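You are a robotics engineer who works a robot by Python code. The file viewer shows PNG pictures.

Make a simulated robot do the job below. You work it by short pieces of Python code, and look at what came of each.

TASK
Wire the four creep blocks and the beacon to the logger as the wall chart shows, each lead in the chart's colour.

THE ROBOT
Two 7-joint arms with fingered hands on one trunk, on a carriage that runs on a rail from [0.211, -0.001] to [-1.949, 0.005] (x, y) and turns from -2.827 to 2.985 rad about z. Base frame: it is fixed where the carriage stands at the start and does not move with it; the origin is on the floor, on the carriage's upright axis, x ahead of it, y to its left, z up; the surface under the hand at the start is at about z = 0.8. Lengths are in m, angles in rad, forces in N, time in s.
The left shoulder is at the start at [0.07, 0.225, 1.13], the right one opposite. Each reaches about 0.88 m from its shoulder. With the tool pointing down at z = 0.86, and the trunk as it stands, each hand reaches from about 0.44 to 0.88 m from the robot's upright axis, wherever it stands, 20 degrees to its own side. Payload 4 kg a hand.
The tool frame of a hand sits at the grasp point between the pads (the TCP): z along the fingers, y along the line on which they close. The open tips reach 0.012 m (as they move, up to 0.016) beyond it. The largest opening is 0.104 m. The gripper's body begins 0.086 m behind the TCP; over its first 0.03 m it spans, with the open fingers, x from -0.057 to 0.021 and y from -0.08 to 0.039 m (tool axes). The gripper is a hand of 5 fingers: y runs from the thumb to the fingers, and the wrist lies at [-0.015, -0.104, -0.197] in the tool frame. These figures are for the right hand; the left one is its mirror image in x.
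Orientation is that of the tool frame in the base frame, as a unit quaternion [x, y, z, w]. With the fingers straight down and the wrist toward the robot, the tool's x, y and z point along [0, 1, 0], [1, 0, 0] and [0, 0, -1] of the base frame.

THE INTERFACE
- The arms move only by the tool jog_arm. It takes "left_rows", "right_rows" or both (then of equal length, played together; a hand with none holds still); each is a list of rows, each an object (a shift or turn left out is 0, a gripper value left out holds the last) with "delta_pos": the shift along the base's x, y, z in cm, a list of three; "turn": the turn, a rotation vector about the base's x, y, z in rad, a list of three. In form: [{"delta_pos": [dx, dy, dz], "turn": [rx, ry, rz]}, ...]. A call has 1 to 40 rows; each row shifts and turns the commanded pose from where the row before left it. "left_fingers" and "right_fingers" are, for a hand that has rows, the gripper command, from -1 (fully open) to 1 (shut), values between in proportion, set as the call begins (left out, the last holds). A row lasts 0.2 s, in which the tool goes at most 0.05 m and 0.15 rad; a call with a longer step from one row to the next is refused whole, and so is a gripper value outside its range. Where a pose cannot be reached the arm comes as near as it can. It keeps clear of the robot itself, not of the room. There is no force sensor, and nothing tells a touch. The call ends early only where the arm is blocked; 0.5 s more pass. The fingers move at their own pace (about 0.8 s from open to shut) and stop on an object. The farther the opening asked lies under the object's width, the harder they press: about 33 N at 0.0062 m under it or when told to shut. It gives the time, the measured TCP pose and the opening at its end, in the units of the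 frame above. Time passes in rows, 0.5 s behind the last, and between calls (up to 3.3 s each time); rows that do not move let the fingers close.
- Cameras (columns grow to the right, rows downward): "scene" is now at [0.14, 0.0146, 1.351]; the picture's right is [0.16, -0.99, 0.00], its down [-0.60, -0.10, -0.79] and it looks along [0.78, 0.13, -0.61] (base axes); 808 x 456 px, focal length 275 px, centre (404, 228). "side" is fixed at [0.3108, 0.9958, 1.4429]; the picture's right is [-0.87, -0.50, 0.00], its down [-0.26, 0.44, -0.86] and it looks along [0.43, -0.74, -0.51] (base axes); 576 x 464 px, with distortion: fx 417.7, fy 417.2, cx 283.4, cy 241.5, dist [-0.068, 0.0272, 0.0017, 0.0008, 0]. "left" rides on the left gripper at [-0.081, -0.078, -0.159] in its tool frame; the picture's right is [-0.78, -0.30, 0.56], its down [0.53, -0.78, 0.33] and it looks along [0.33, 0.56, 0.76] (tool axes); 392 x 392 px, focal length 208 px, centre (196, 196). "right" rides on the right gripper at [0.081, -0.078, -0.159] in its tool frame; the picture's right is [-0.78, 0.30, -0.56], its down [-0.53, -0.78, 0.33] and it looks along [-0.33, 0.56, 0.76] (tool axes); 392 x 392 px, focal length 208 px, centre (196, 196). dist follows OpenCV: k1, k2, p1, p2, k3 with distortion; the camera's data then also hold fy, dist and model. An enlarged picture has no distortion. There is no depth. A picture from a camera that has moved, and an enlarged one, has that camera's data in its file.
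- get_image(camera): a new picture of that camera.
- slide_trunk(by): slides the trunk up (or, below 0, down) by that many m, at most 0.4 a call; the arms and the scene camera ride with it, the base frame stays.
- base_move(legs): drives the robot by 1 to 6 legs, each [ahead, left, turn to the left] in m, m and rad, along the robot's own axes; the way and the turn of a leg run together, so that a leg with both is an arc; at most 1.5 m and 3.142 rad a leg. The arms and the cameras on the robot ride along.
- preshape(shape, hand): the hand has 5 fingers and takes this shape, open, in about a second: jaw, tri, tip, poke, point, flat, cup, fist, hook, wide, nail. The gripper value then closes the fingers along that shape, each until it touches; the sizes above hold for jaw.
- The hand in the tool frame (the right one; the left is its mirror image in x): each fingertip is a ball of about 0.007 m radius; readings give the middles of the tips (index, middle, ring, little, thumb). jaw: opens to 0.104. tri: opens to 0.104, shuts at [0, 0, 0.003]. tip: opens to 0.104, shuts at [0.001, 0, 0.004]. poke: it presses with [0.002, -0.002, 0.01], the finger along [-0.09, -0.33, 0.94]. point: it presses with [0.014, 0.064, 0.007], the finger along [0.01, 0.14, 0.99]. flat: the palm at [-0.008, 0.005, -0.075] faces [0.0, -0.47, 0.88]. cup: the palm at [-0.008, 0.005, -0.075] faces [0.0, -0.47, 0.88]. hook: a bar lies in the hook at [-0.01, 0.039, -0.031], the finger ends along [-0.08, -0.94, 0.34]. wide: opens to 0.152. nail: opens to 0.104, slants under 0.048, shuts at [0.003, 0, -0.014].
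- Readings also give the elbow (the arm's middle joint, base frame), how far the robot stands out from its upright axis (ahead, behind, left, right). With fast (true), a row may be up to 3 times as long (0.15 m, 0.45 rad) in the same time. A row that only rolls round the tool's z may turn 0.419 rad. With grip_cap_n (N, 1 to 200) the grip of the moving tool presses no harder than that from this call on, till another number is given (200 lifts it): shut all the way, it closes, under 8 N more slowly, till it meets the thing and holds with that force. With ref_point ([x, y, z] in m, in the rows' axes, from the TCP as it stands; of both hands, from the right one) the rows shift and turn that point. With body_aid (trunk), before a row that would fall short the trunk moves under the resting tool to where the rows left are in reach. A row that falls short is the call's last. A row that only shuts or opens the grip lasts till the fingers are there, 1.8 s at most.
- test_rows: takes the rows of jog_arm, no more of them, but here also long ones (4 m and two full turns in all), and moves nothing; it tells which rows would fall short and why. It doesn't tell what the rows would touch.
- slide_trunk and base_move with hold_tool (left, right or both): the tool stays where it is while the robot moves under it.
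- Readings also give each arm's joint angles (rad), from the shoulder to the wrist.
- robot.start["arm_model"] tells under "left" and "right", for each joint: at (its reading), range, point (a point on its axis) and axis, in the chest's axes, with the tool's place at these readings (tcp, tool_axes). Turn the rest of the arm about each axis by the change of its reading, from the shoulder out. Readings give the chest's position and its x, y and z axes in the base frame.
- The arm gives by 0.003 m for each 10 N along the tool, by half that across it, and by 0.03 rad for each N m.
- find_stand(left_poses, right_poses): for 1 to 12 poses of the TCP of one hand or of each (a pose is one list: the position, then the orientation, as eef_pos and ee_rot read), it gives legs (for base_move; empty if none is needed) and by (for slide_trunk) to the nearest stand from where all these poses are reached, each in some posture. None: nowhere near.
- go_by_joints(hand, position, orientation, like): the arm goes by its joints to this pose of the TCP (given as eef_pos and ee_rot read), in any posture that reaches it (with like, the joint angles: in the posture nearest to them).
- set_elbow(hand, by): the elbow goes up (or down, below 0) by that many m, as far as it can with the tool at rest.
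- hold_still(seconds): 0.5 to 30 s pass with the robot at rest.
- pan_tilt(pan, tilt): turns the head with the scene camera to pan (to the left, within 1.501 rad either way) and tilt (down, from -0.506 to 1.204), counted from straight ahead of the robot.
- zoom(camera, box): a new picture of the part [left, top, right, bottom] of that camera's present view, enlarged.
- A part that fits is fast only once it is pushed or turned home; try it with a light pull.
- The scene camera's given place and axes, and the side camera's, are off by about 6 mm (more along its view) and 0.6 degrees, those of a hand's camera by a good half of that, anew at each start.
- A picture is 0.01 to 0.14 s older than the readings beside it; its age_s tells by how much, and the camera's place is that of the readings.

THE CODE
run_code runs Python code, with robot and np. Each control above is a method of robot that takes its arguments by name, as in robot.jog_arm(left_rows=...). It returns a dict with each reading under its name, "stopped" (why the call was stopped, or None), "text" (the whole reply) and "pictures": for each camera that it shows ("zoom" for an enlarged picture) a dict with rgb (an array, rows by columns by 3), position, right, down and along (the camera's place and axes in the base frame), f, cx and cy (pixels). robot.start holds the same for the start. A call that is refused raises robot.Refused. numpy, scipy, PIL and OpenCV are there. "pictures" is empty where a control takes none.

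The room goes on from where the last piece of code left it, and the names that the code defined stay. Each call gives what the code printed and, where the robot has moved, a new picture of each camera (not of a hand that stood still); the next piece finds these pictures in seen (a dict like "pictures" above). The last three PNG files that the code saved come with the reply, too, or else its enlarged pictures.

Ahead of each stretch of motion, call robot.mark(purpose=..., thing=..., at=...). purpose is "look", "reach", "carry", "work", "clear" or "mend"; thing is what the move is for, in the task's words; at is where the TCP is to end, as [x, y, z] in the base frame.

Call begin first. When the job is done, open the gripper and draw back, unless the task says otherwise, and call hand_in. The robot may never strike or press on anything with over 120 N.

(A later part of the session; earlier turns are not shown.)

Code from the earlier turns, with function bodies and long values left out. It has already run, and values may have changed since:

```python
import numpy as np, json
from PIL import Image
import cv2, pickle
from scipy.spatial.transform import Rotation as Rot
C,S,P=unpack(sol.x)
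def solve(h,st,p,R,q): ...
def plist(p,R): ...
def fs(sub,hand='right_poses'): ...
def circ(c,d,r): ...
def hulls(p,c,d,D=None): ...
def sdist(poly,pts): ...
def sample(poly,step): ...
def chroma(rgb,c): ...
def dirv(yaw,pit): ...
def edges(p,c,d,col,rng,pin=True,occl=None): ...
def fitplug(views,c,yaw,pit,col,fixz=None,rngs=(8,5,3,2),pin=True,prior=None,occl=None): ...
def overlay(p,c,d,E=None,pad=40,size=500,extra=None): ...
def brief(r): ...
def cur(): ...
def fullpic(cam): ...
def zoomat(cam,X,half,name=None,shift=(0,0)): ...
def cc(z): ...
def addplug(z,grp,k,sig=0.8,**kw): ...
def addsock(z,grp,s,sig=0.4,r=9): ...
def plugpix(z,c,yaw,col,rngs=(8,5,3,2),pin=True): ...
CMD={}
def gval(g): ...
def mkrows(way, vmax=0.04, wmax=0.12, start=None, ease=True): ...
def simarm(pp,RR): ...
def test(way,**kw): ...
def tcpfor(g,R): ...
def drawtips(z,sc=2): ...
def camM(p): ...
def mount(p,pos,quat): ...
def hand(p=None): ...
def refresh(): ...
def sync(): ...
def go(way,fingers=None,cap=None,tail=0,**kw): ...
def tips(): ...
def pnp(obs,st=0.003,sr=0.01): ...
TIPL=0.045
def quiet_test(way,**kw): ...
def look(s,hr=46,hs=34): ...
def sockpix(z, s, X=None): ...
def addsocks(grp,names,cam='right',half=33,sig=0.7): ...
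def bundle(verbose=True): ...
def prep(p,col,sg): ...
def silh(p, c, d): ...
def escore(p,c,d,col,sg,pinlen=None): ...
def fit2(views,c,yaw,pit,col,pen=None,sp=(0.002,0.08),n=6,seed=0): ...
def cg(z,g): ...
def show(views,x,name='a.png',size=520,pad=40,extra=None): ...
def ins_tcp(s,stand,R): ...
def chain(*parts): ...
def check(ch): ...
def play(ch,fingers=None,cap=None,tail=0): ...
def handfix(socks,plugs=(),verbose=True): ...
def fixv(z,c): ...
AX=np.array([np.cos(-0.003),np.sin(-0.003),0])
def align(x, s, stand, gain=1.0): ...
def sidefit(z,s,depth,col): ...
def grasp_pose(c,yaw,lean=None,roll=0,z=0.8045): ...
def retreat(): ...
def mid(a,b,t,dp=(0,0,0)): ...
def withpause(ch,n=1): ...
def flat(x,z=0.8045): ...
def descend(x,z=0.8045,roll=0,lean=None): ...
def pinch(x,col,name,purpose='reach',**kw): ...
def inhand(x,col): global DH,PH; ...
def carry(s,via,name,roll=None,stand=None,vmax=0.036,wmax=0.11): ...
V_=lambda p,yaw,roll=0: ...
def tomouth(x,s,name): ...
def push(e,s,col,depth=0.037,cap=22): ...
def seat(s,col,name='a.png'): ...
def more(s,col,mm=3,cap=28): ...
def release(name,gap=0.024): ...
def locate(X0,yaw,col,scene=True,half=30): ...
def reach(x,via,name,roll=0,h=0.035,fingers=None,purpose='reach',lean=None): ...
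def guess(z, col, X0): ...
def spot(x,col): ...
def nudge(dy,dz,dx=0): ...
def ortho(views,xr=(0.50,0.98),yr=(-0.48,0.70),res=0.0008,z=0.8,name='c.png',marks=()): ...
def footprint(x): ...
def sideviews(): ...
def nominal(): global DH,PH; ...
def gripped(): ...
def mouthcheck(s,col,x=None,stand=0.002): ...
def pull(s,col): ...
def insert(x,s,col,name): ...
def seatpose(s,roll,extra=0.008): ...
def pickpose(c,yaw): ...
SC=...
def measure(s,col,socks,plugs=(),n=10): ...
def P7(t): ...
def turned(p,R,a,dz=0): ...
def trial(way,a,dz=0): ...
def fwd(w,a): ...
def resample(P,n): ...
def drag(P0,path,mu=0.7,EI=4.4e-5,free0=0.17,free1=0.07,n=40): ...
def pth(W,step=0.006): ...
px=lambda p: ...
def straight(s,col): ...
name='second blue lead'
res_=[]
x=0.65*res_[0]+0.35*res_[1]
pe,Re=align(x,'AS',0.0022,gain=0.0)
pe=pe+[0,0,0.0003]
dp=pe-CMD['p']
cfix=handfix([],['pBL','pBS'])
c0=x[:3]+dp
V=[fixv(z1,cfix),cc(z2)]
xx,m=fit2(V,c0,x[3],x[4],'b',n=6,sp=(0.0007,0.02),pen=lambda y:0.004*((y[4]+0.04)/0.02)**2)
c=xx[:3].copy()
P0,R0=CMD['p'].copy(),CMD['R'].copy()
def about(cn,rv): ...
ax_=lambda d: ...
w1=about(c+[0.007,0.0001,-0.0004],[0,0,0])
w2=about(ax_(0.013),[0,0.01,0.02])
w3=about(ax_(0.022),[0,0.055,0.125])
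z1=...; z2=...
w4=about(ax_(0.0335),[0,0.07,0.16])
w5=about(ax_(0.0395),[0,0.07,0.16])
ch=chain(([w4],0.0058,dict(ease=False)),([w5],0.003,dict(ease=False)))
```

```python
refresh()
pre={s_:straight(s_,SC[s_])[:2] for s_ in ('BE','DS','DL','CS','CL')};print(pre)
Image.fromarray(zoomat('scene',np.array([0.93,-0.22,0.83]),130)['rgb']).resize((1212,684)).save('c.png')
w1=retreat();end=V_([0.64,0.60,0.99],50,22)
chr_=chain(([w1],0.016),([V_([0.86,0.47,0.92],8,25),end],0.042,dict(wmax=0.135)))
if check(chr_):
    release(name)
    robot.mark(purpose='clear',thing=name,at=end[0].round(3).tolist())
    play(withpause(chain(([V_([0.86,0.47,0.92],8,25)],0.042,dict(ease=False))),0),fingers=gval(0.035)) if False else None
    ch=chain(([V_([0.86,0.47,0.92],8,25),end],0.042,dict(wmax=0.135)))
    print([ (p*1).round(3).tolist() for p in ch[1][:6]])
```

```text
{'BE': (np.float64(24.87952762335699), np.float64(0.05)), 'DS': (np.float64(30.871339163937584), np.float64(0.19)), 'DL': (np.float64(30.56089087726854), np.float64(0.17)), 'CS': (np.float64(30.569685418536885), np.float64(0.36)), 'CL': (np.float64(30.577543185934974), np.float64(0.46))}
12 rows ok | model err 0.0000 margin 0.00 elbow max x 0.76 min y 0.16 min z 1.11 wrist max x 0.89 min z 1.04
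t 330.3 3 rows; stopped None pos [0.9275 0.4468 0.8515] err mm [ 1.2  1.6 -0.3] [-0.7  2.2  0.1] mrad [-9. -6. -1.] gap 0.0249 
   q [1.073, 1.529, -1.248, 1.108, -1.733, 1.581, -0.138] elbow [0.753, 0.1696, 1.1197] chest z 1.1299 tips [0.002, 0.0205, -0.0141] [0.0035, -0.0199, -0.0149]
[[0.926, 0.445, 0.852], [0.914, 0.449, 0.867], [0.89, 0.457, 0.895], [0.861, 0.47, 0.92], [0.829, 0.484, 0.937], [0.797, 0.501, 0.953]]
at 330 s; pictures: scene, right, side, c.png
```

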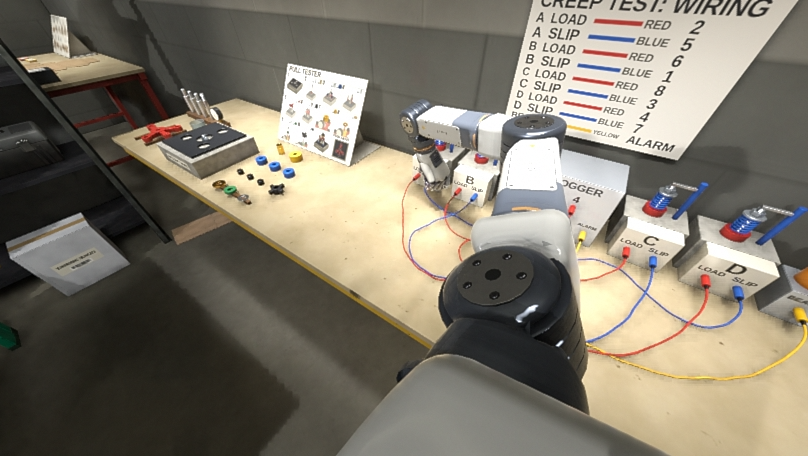

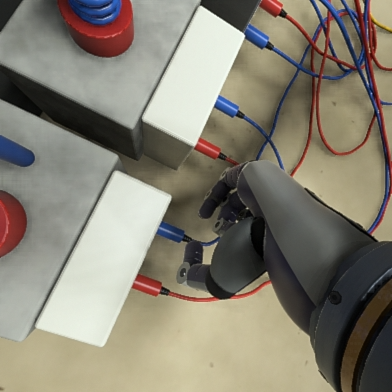

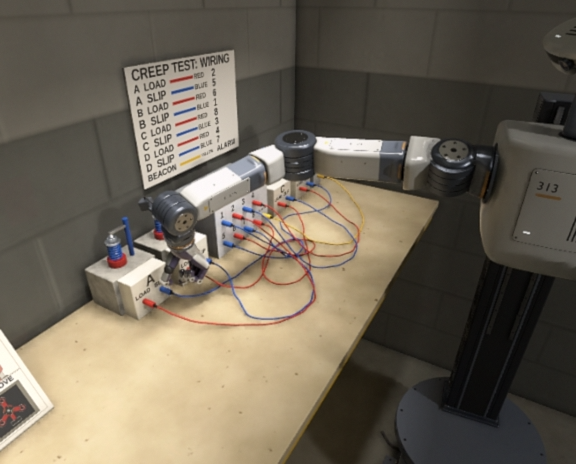

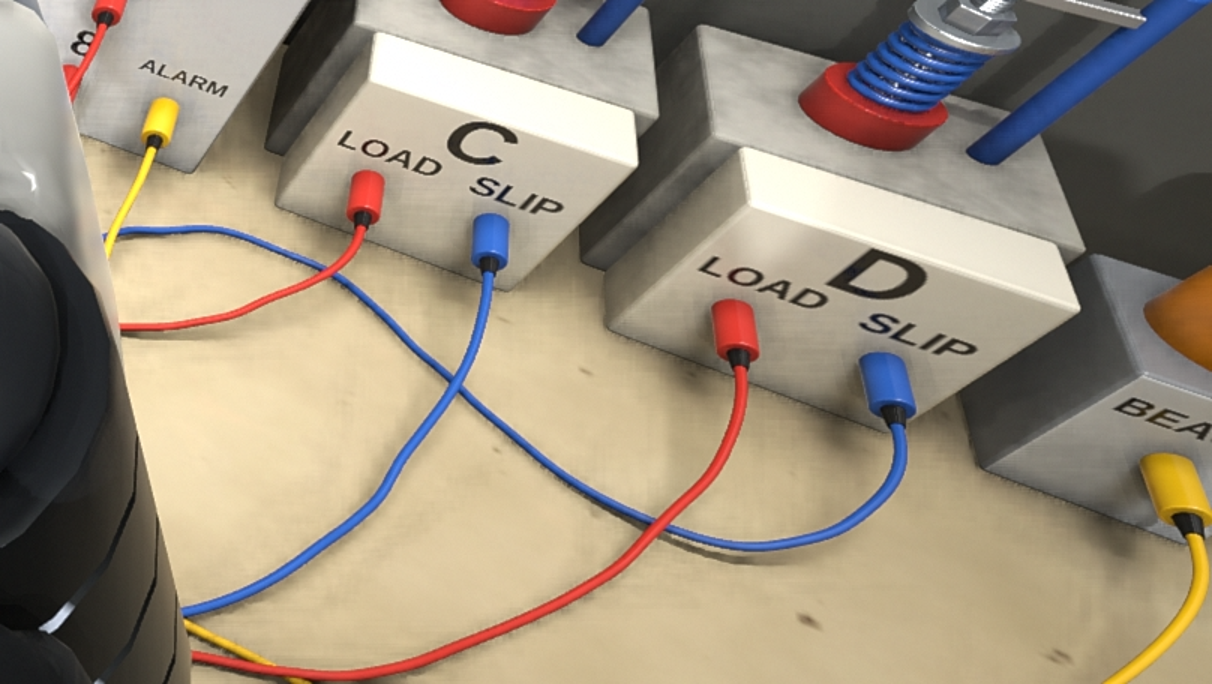

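```python
end=V_([0.60,0.64,0.98],55,22)
ch=chain(([V_([0.875,0.462,0.915],4,25)],0.042,dict(ease=False)),([end],0.042,dict(wmax=0.135)))
rows,pp,RR=mkrows([V_([0.875,0.462,0.915],4,25),end],vmax=0.042,wmax=0.135,ease=False)
ch=(rows,pp,RR)
if check(ch):
    robot.mark(purpose='clear',thing=name,at=end[0].round(3).tolist())
    play(ch,fingers=-1.0)
refresh();tiles=[]
for s_ in ['AL','AS','BL','BS','1','2','3','4','5','6','7','8','AA','CL','CS','DL','DS','BE']:
    d,m,z2,xx=straight(s_,SC[s_]);print(s_,SC[s_],'%.1f'%d,m,end=' | ')
    v=cc(z2);t=overlay(v,xx[:3],dirv(*xx[3:]),None,60*v['f']/((xx[:3]-v['position'])@v['along'])/5e3,250,None).copy();cv2.putText(t,'%s %.1f'%(s_,d),(5,20),0,0.7,(255,255,0),2);tiles.append(t)
Image.fromarray(np.vstack([np.hstack(tiles[i:i+6]) for i in (0,6,12)])).save('a.png')
ortho(sideviews(),name='b.png',z=0.802)
```

```text
11 rows ok | model err 0.0000 margin 0.03 elbow max x 0.76 min y 0.16 min z 1.12 wrist max x 0.87 min z 1.07
t 333.6 11 rows; stopped None pos [0.6003 0.645  0.9794] err mm [ 0.3  5.  -0.6] [-0.9  4.5 -0.1] mrad [ 1. -9.  3.] gap 0.0946 
   q [1.592, 0.998, -1.4, 1.344, -1.878, 1.92, -0.485] elbow [0.6761, 0.3316, 1.1386] chest z 1.1303 tips [0.0003, 0.0553, 0.0024] [-0.0004, -0.0594, 0.0017]
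AL r 30.4 0.47 | AS b 30.5 0.36 | BL r 30.4 0.46 | BS b 30.5 0.29 | 1 b 30.5 0.37 | 2 r 30.4 0.34 | 3 b 30.5 0.16 | 4 r 21.2 0.11 | 5 b 30.3 0.5 | 6 r 30.3 0.21 | 7 b 38.1 0.12 | 8 r 31.3 0.01 | AA y 59.1 0.03 | CL r 28.9 0.01 | CS b 31.9 0.0 | DL r -13.3 0.14 | DS b 15.5 0.11 | BE y 14.5 0.05 |
at 372 s; pictures: scene, right, side, a.png, b.png
```

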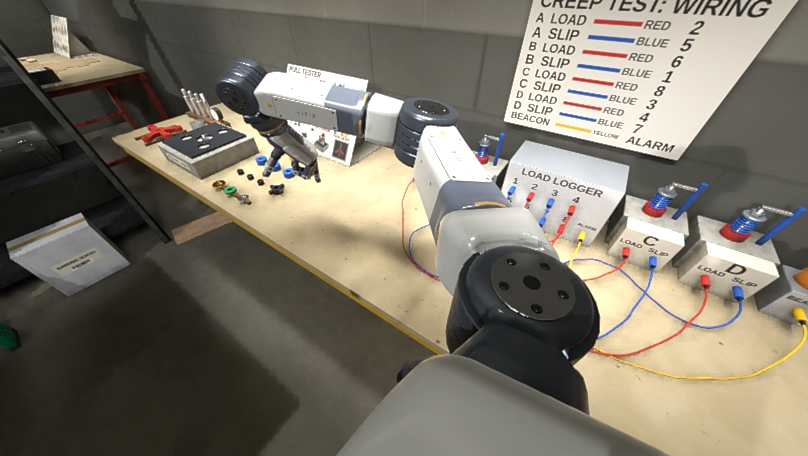

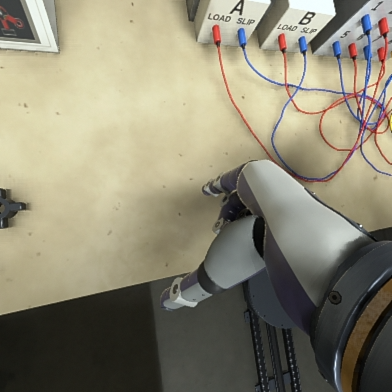

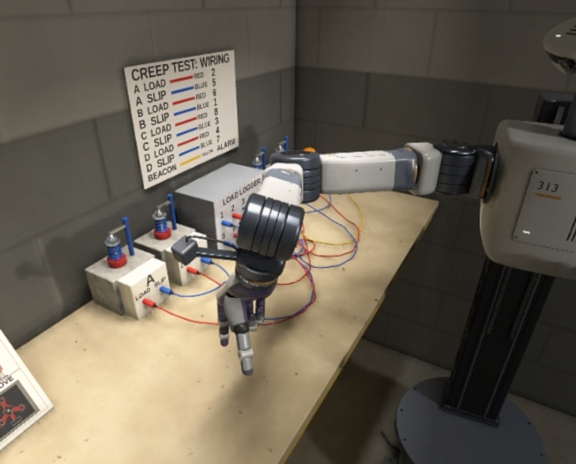

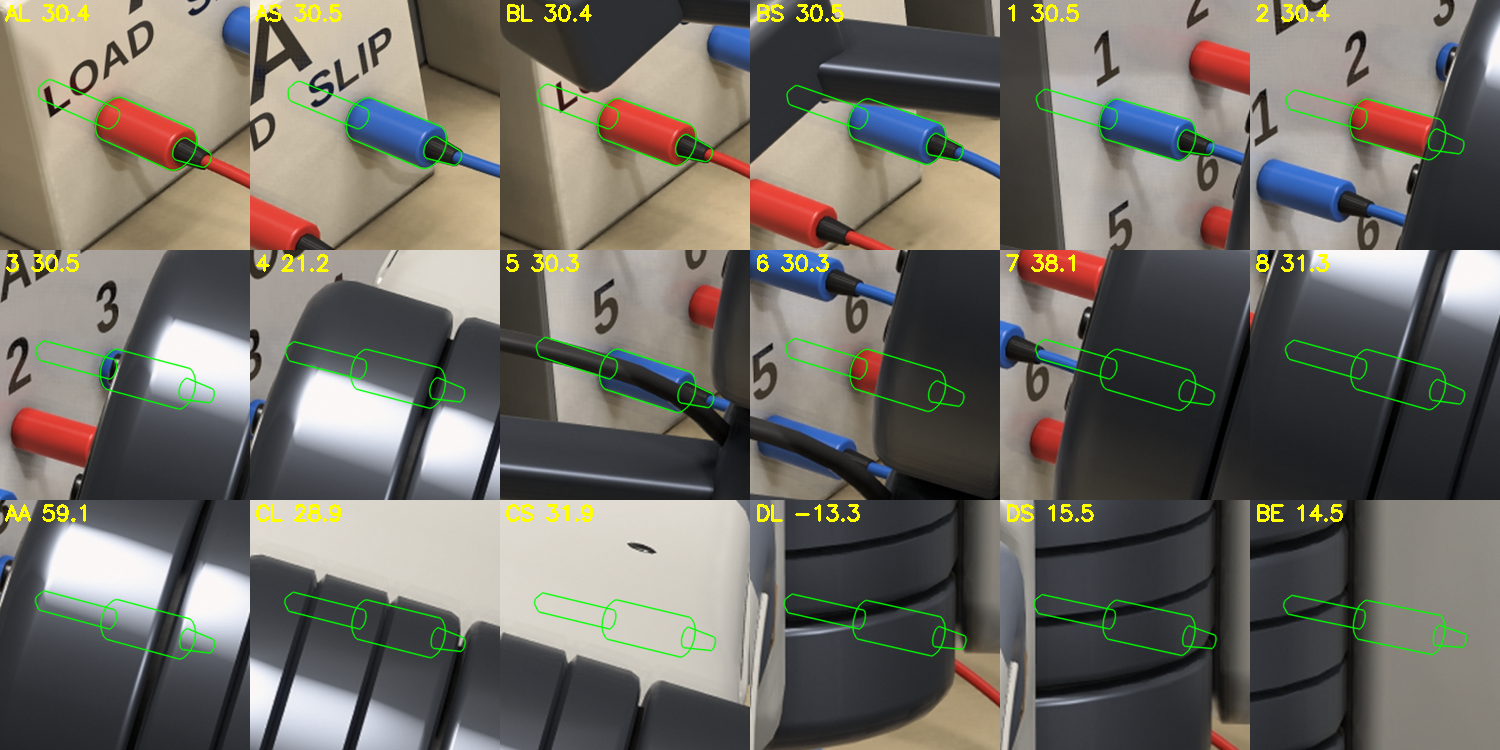

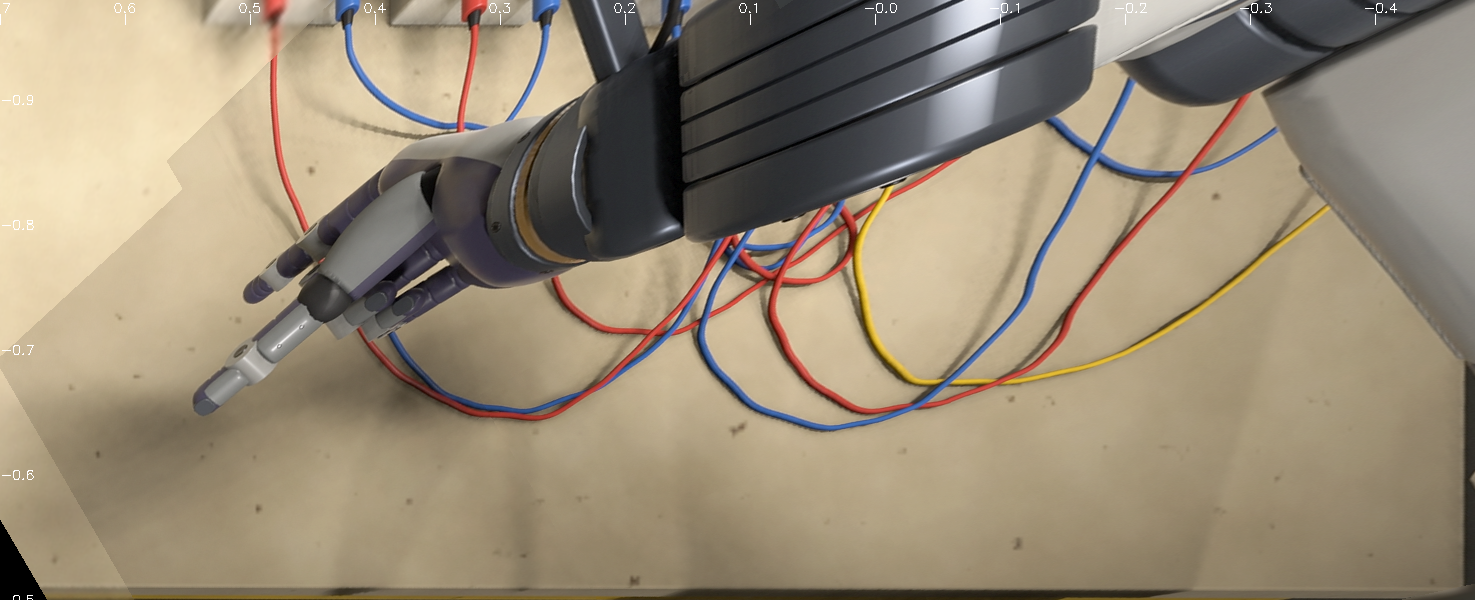

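```python
refresh()
def zz(cam,X,h,size=(1212,684)): return np.array(Image.fromarray(zoomat(cam,np.array(X),h)['rgb']).resize(size,Image.BICUBIC))
Image.fromarray(zz('scene',[0.95,0.08,0.87],68)).save('a.png')
Image.fromarray(np.hstack([zz('right',[0.94,0.19,0.86],42,(750,750)),zz('right',[0.94,0.41,0.84],62,(750,750))])).save('b.png')
Image.fromarray(zz('scene',[0.95,-0.26,0.85],112)).save('c.png')
```

```text
at 378 s; pictures: a.png, b.png, c.png
```

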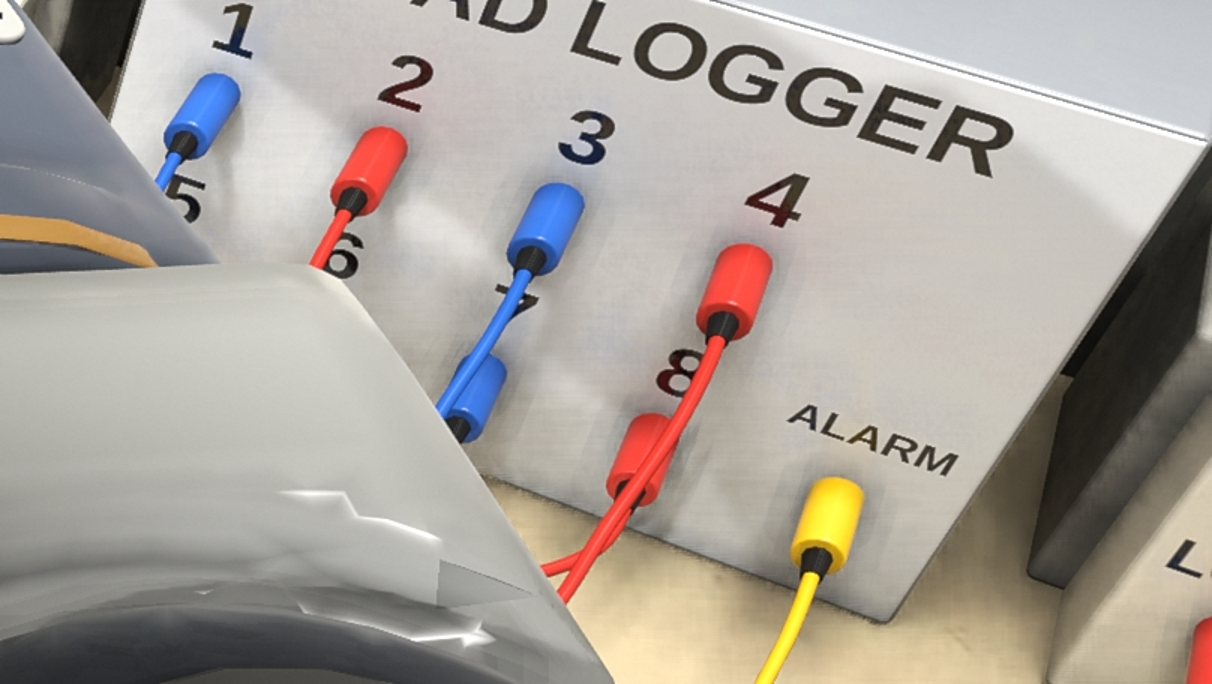

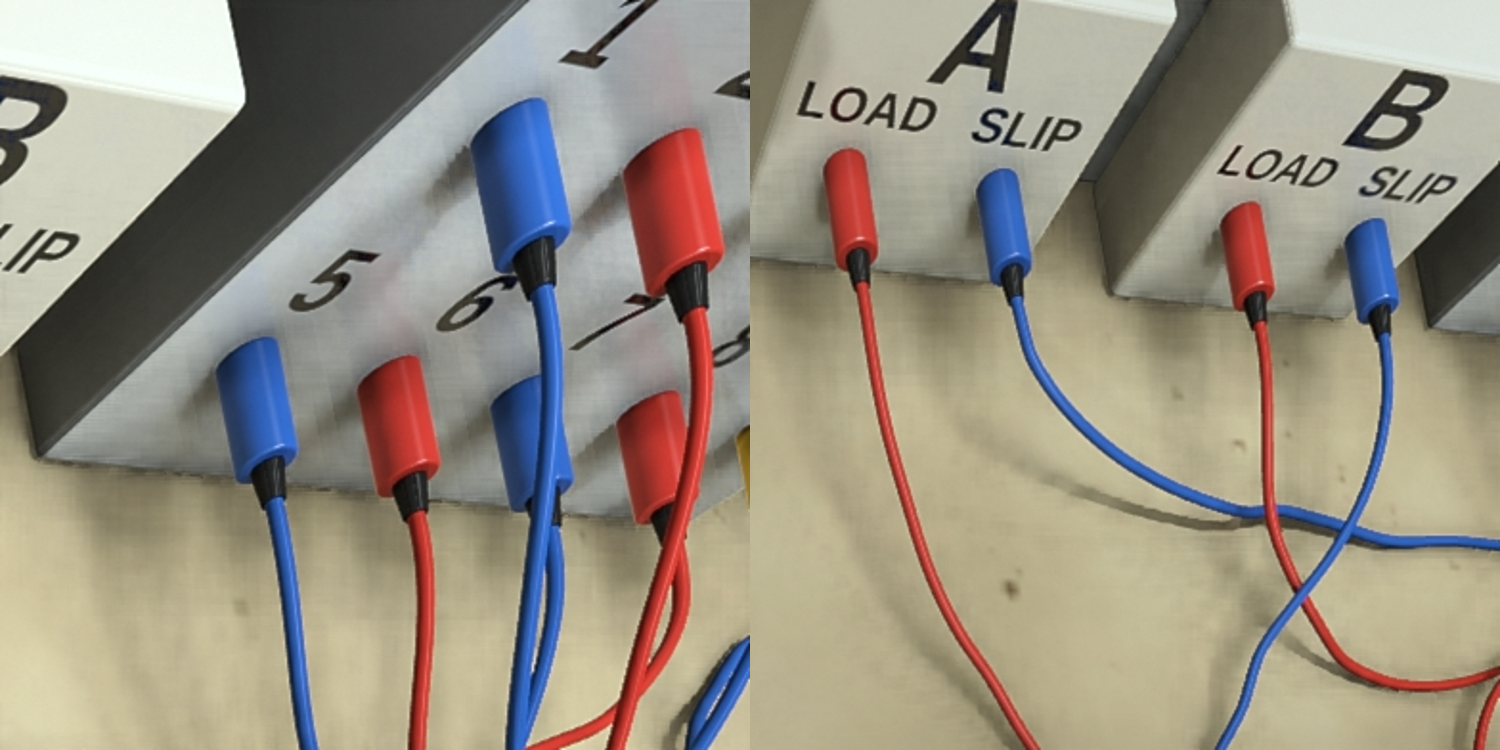

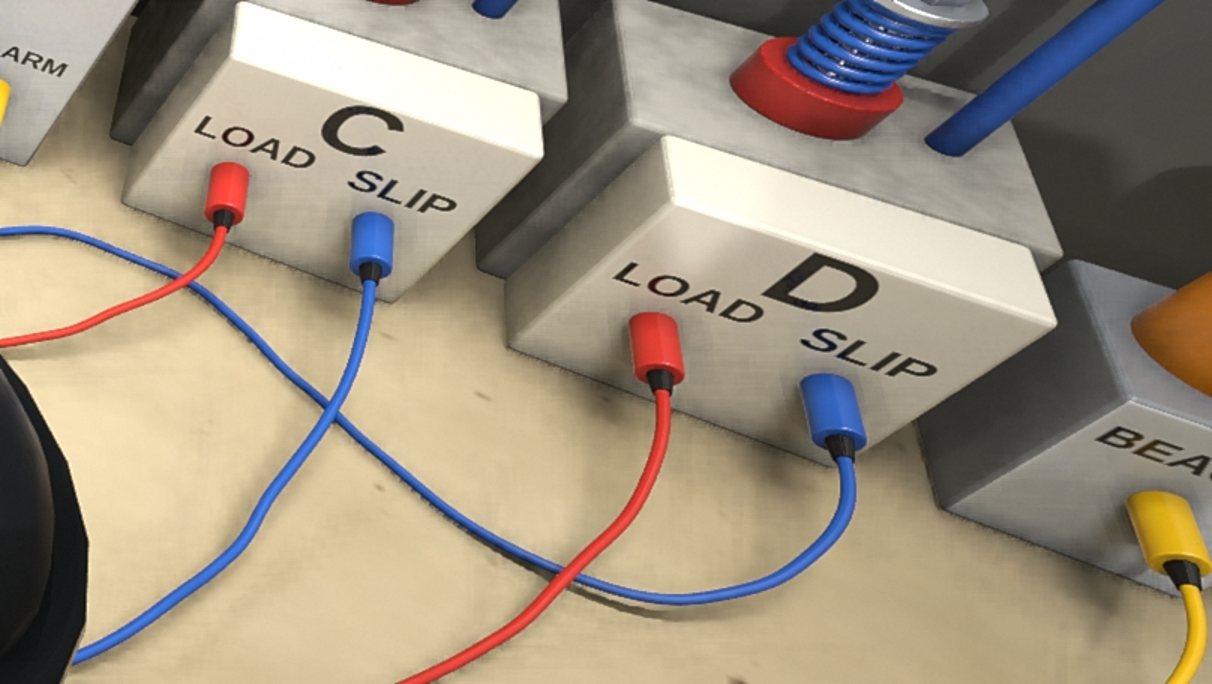

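Request:
hand_in()

```text
Handed in.
```

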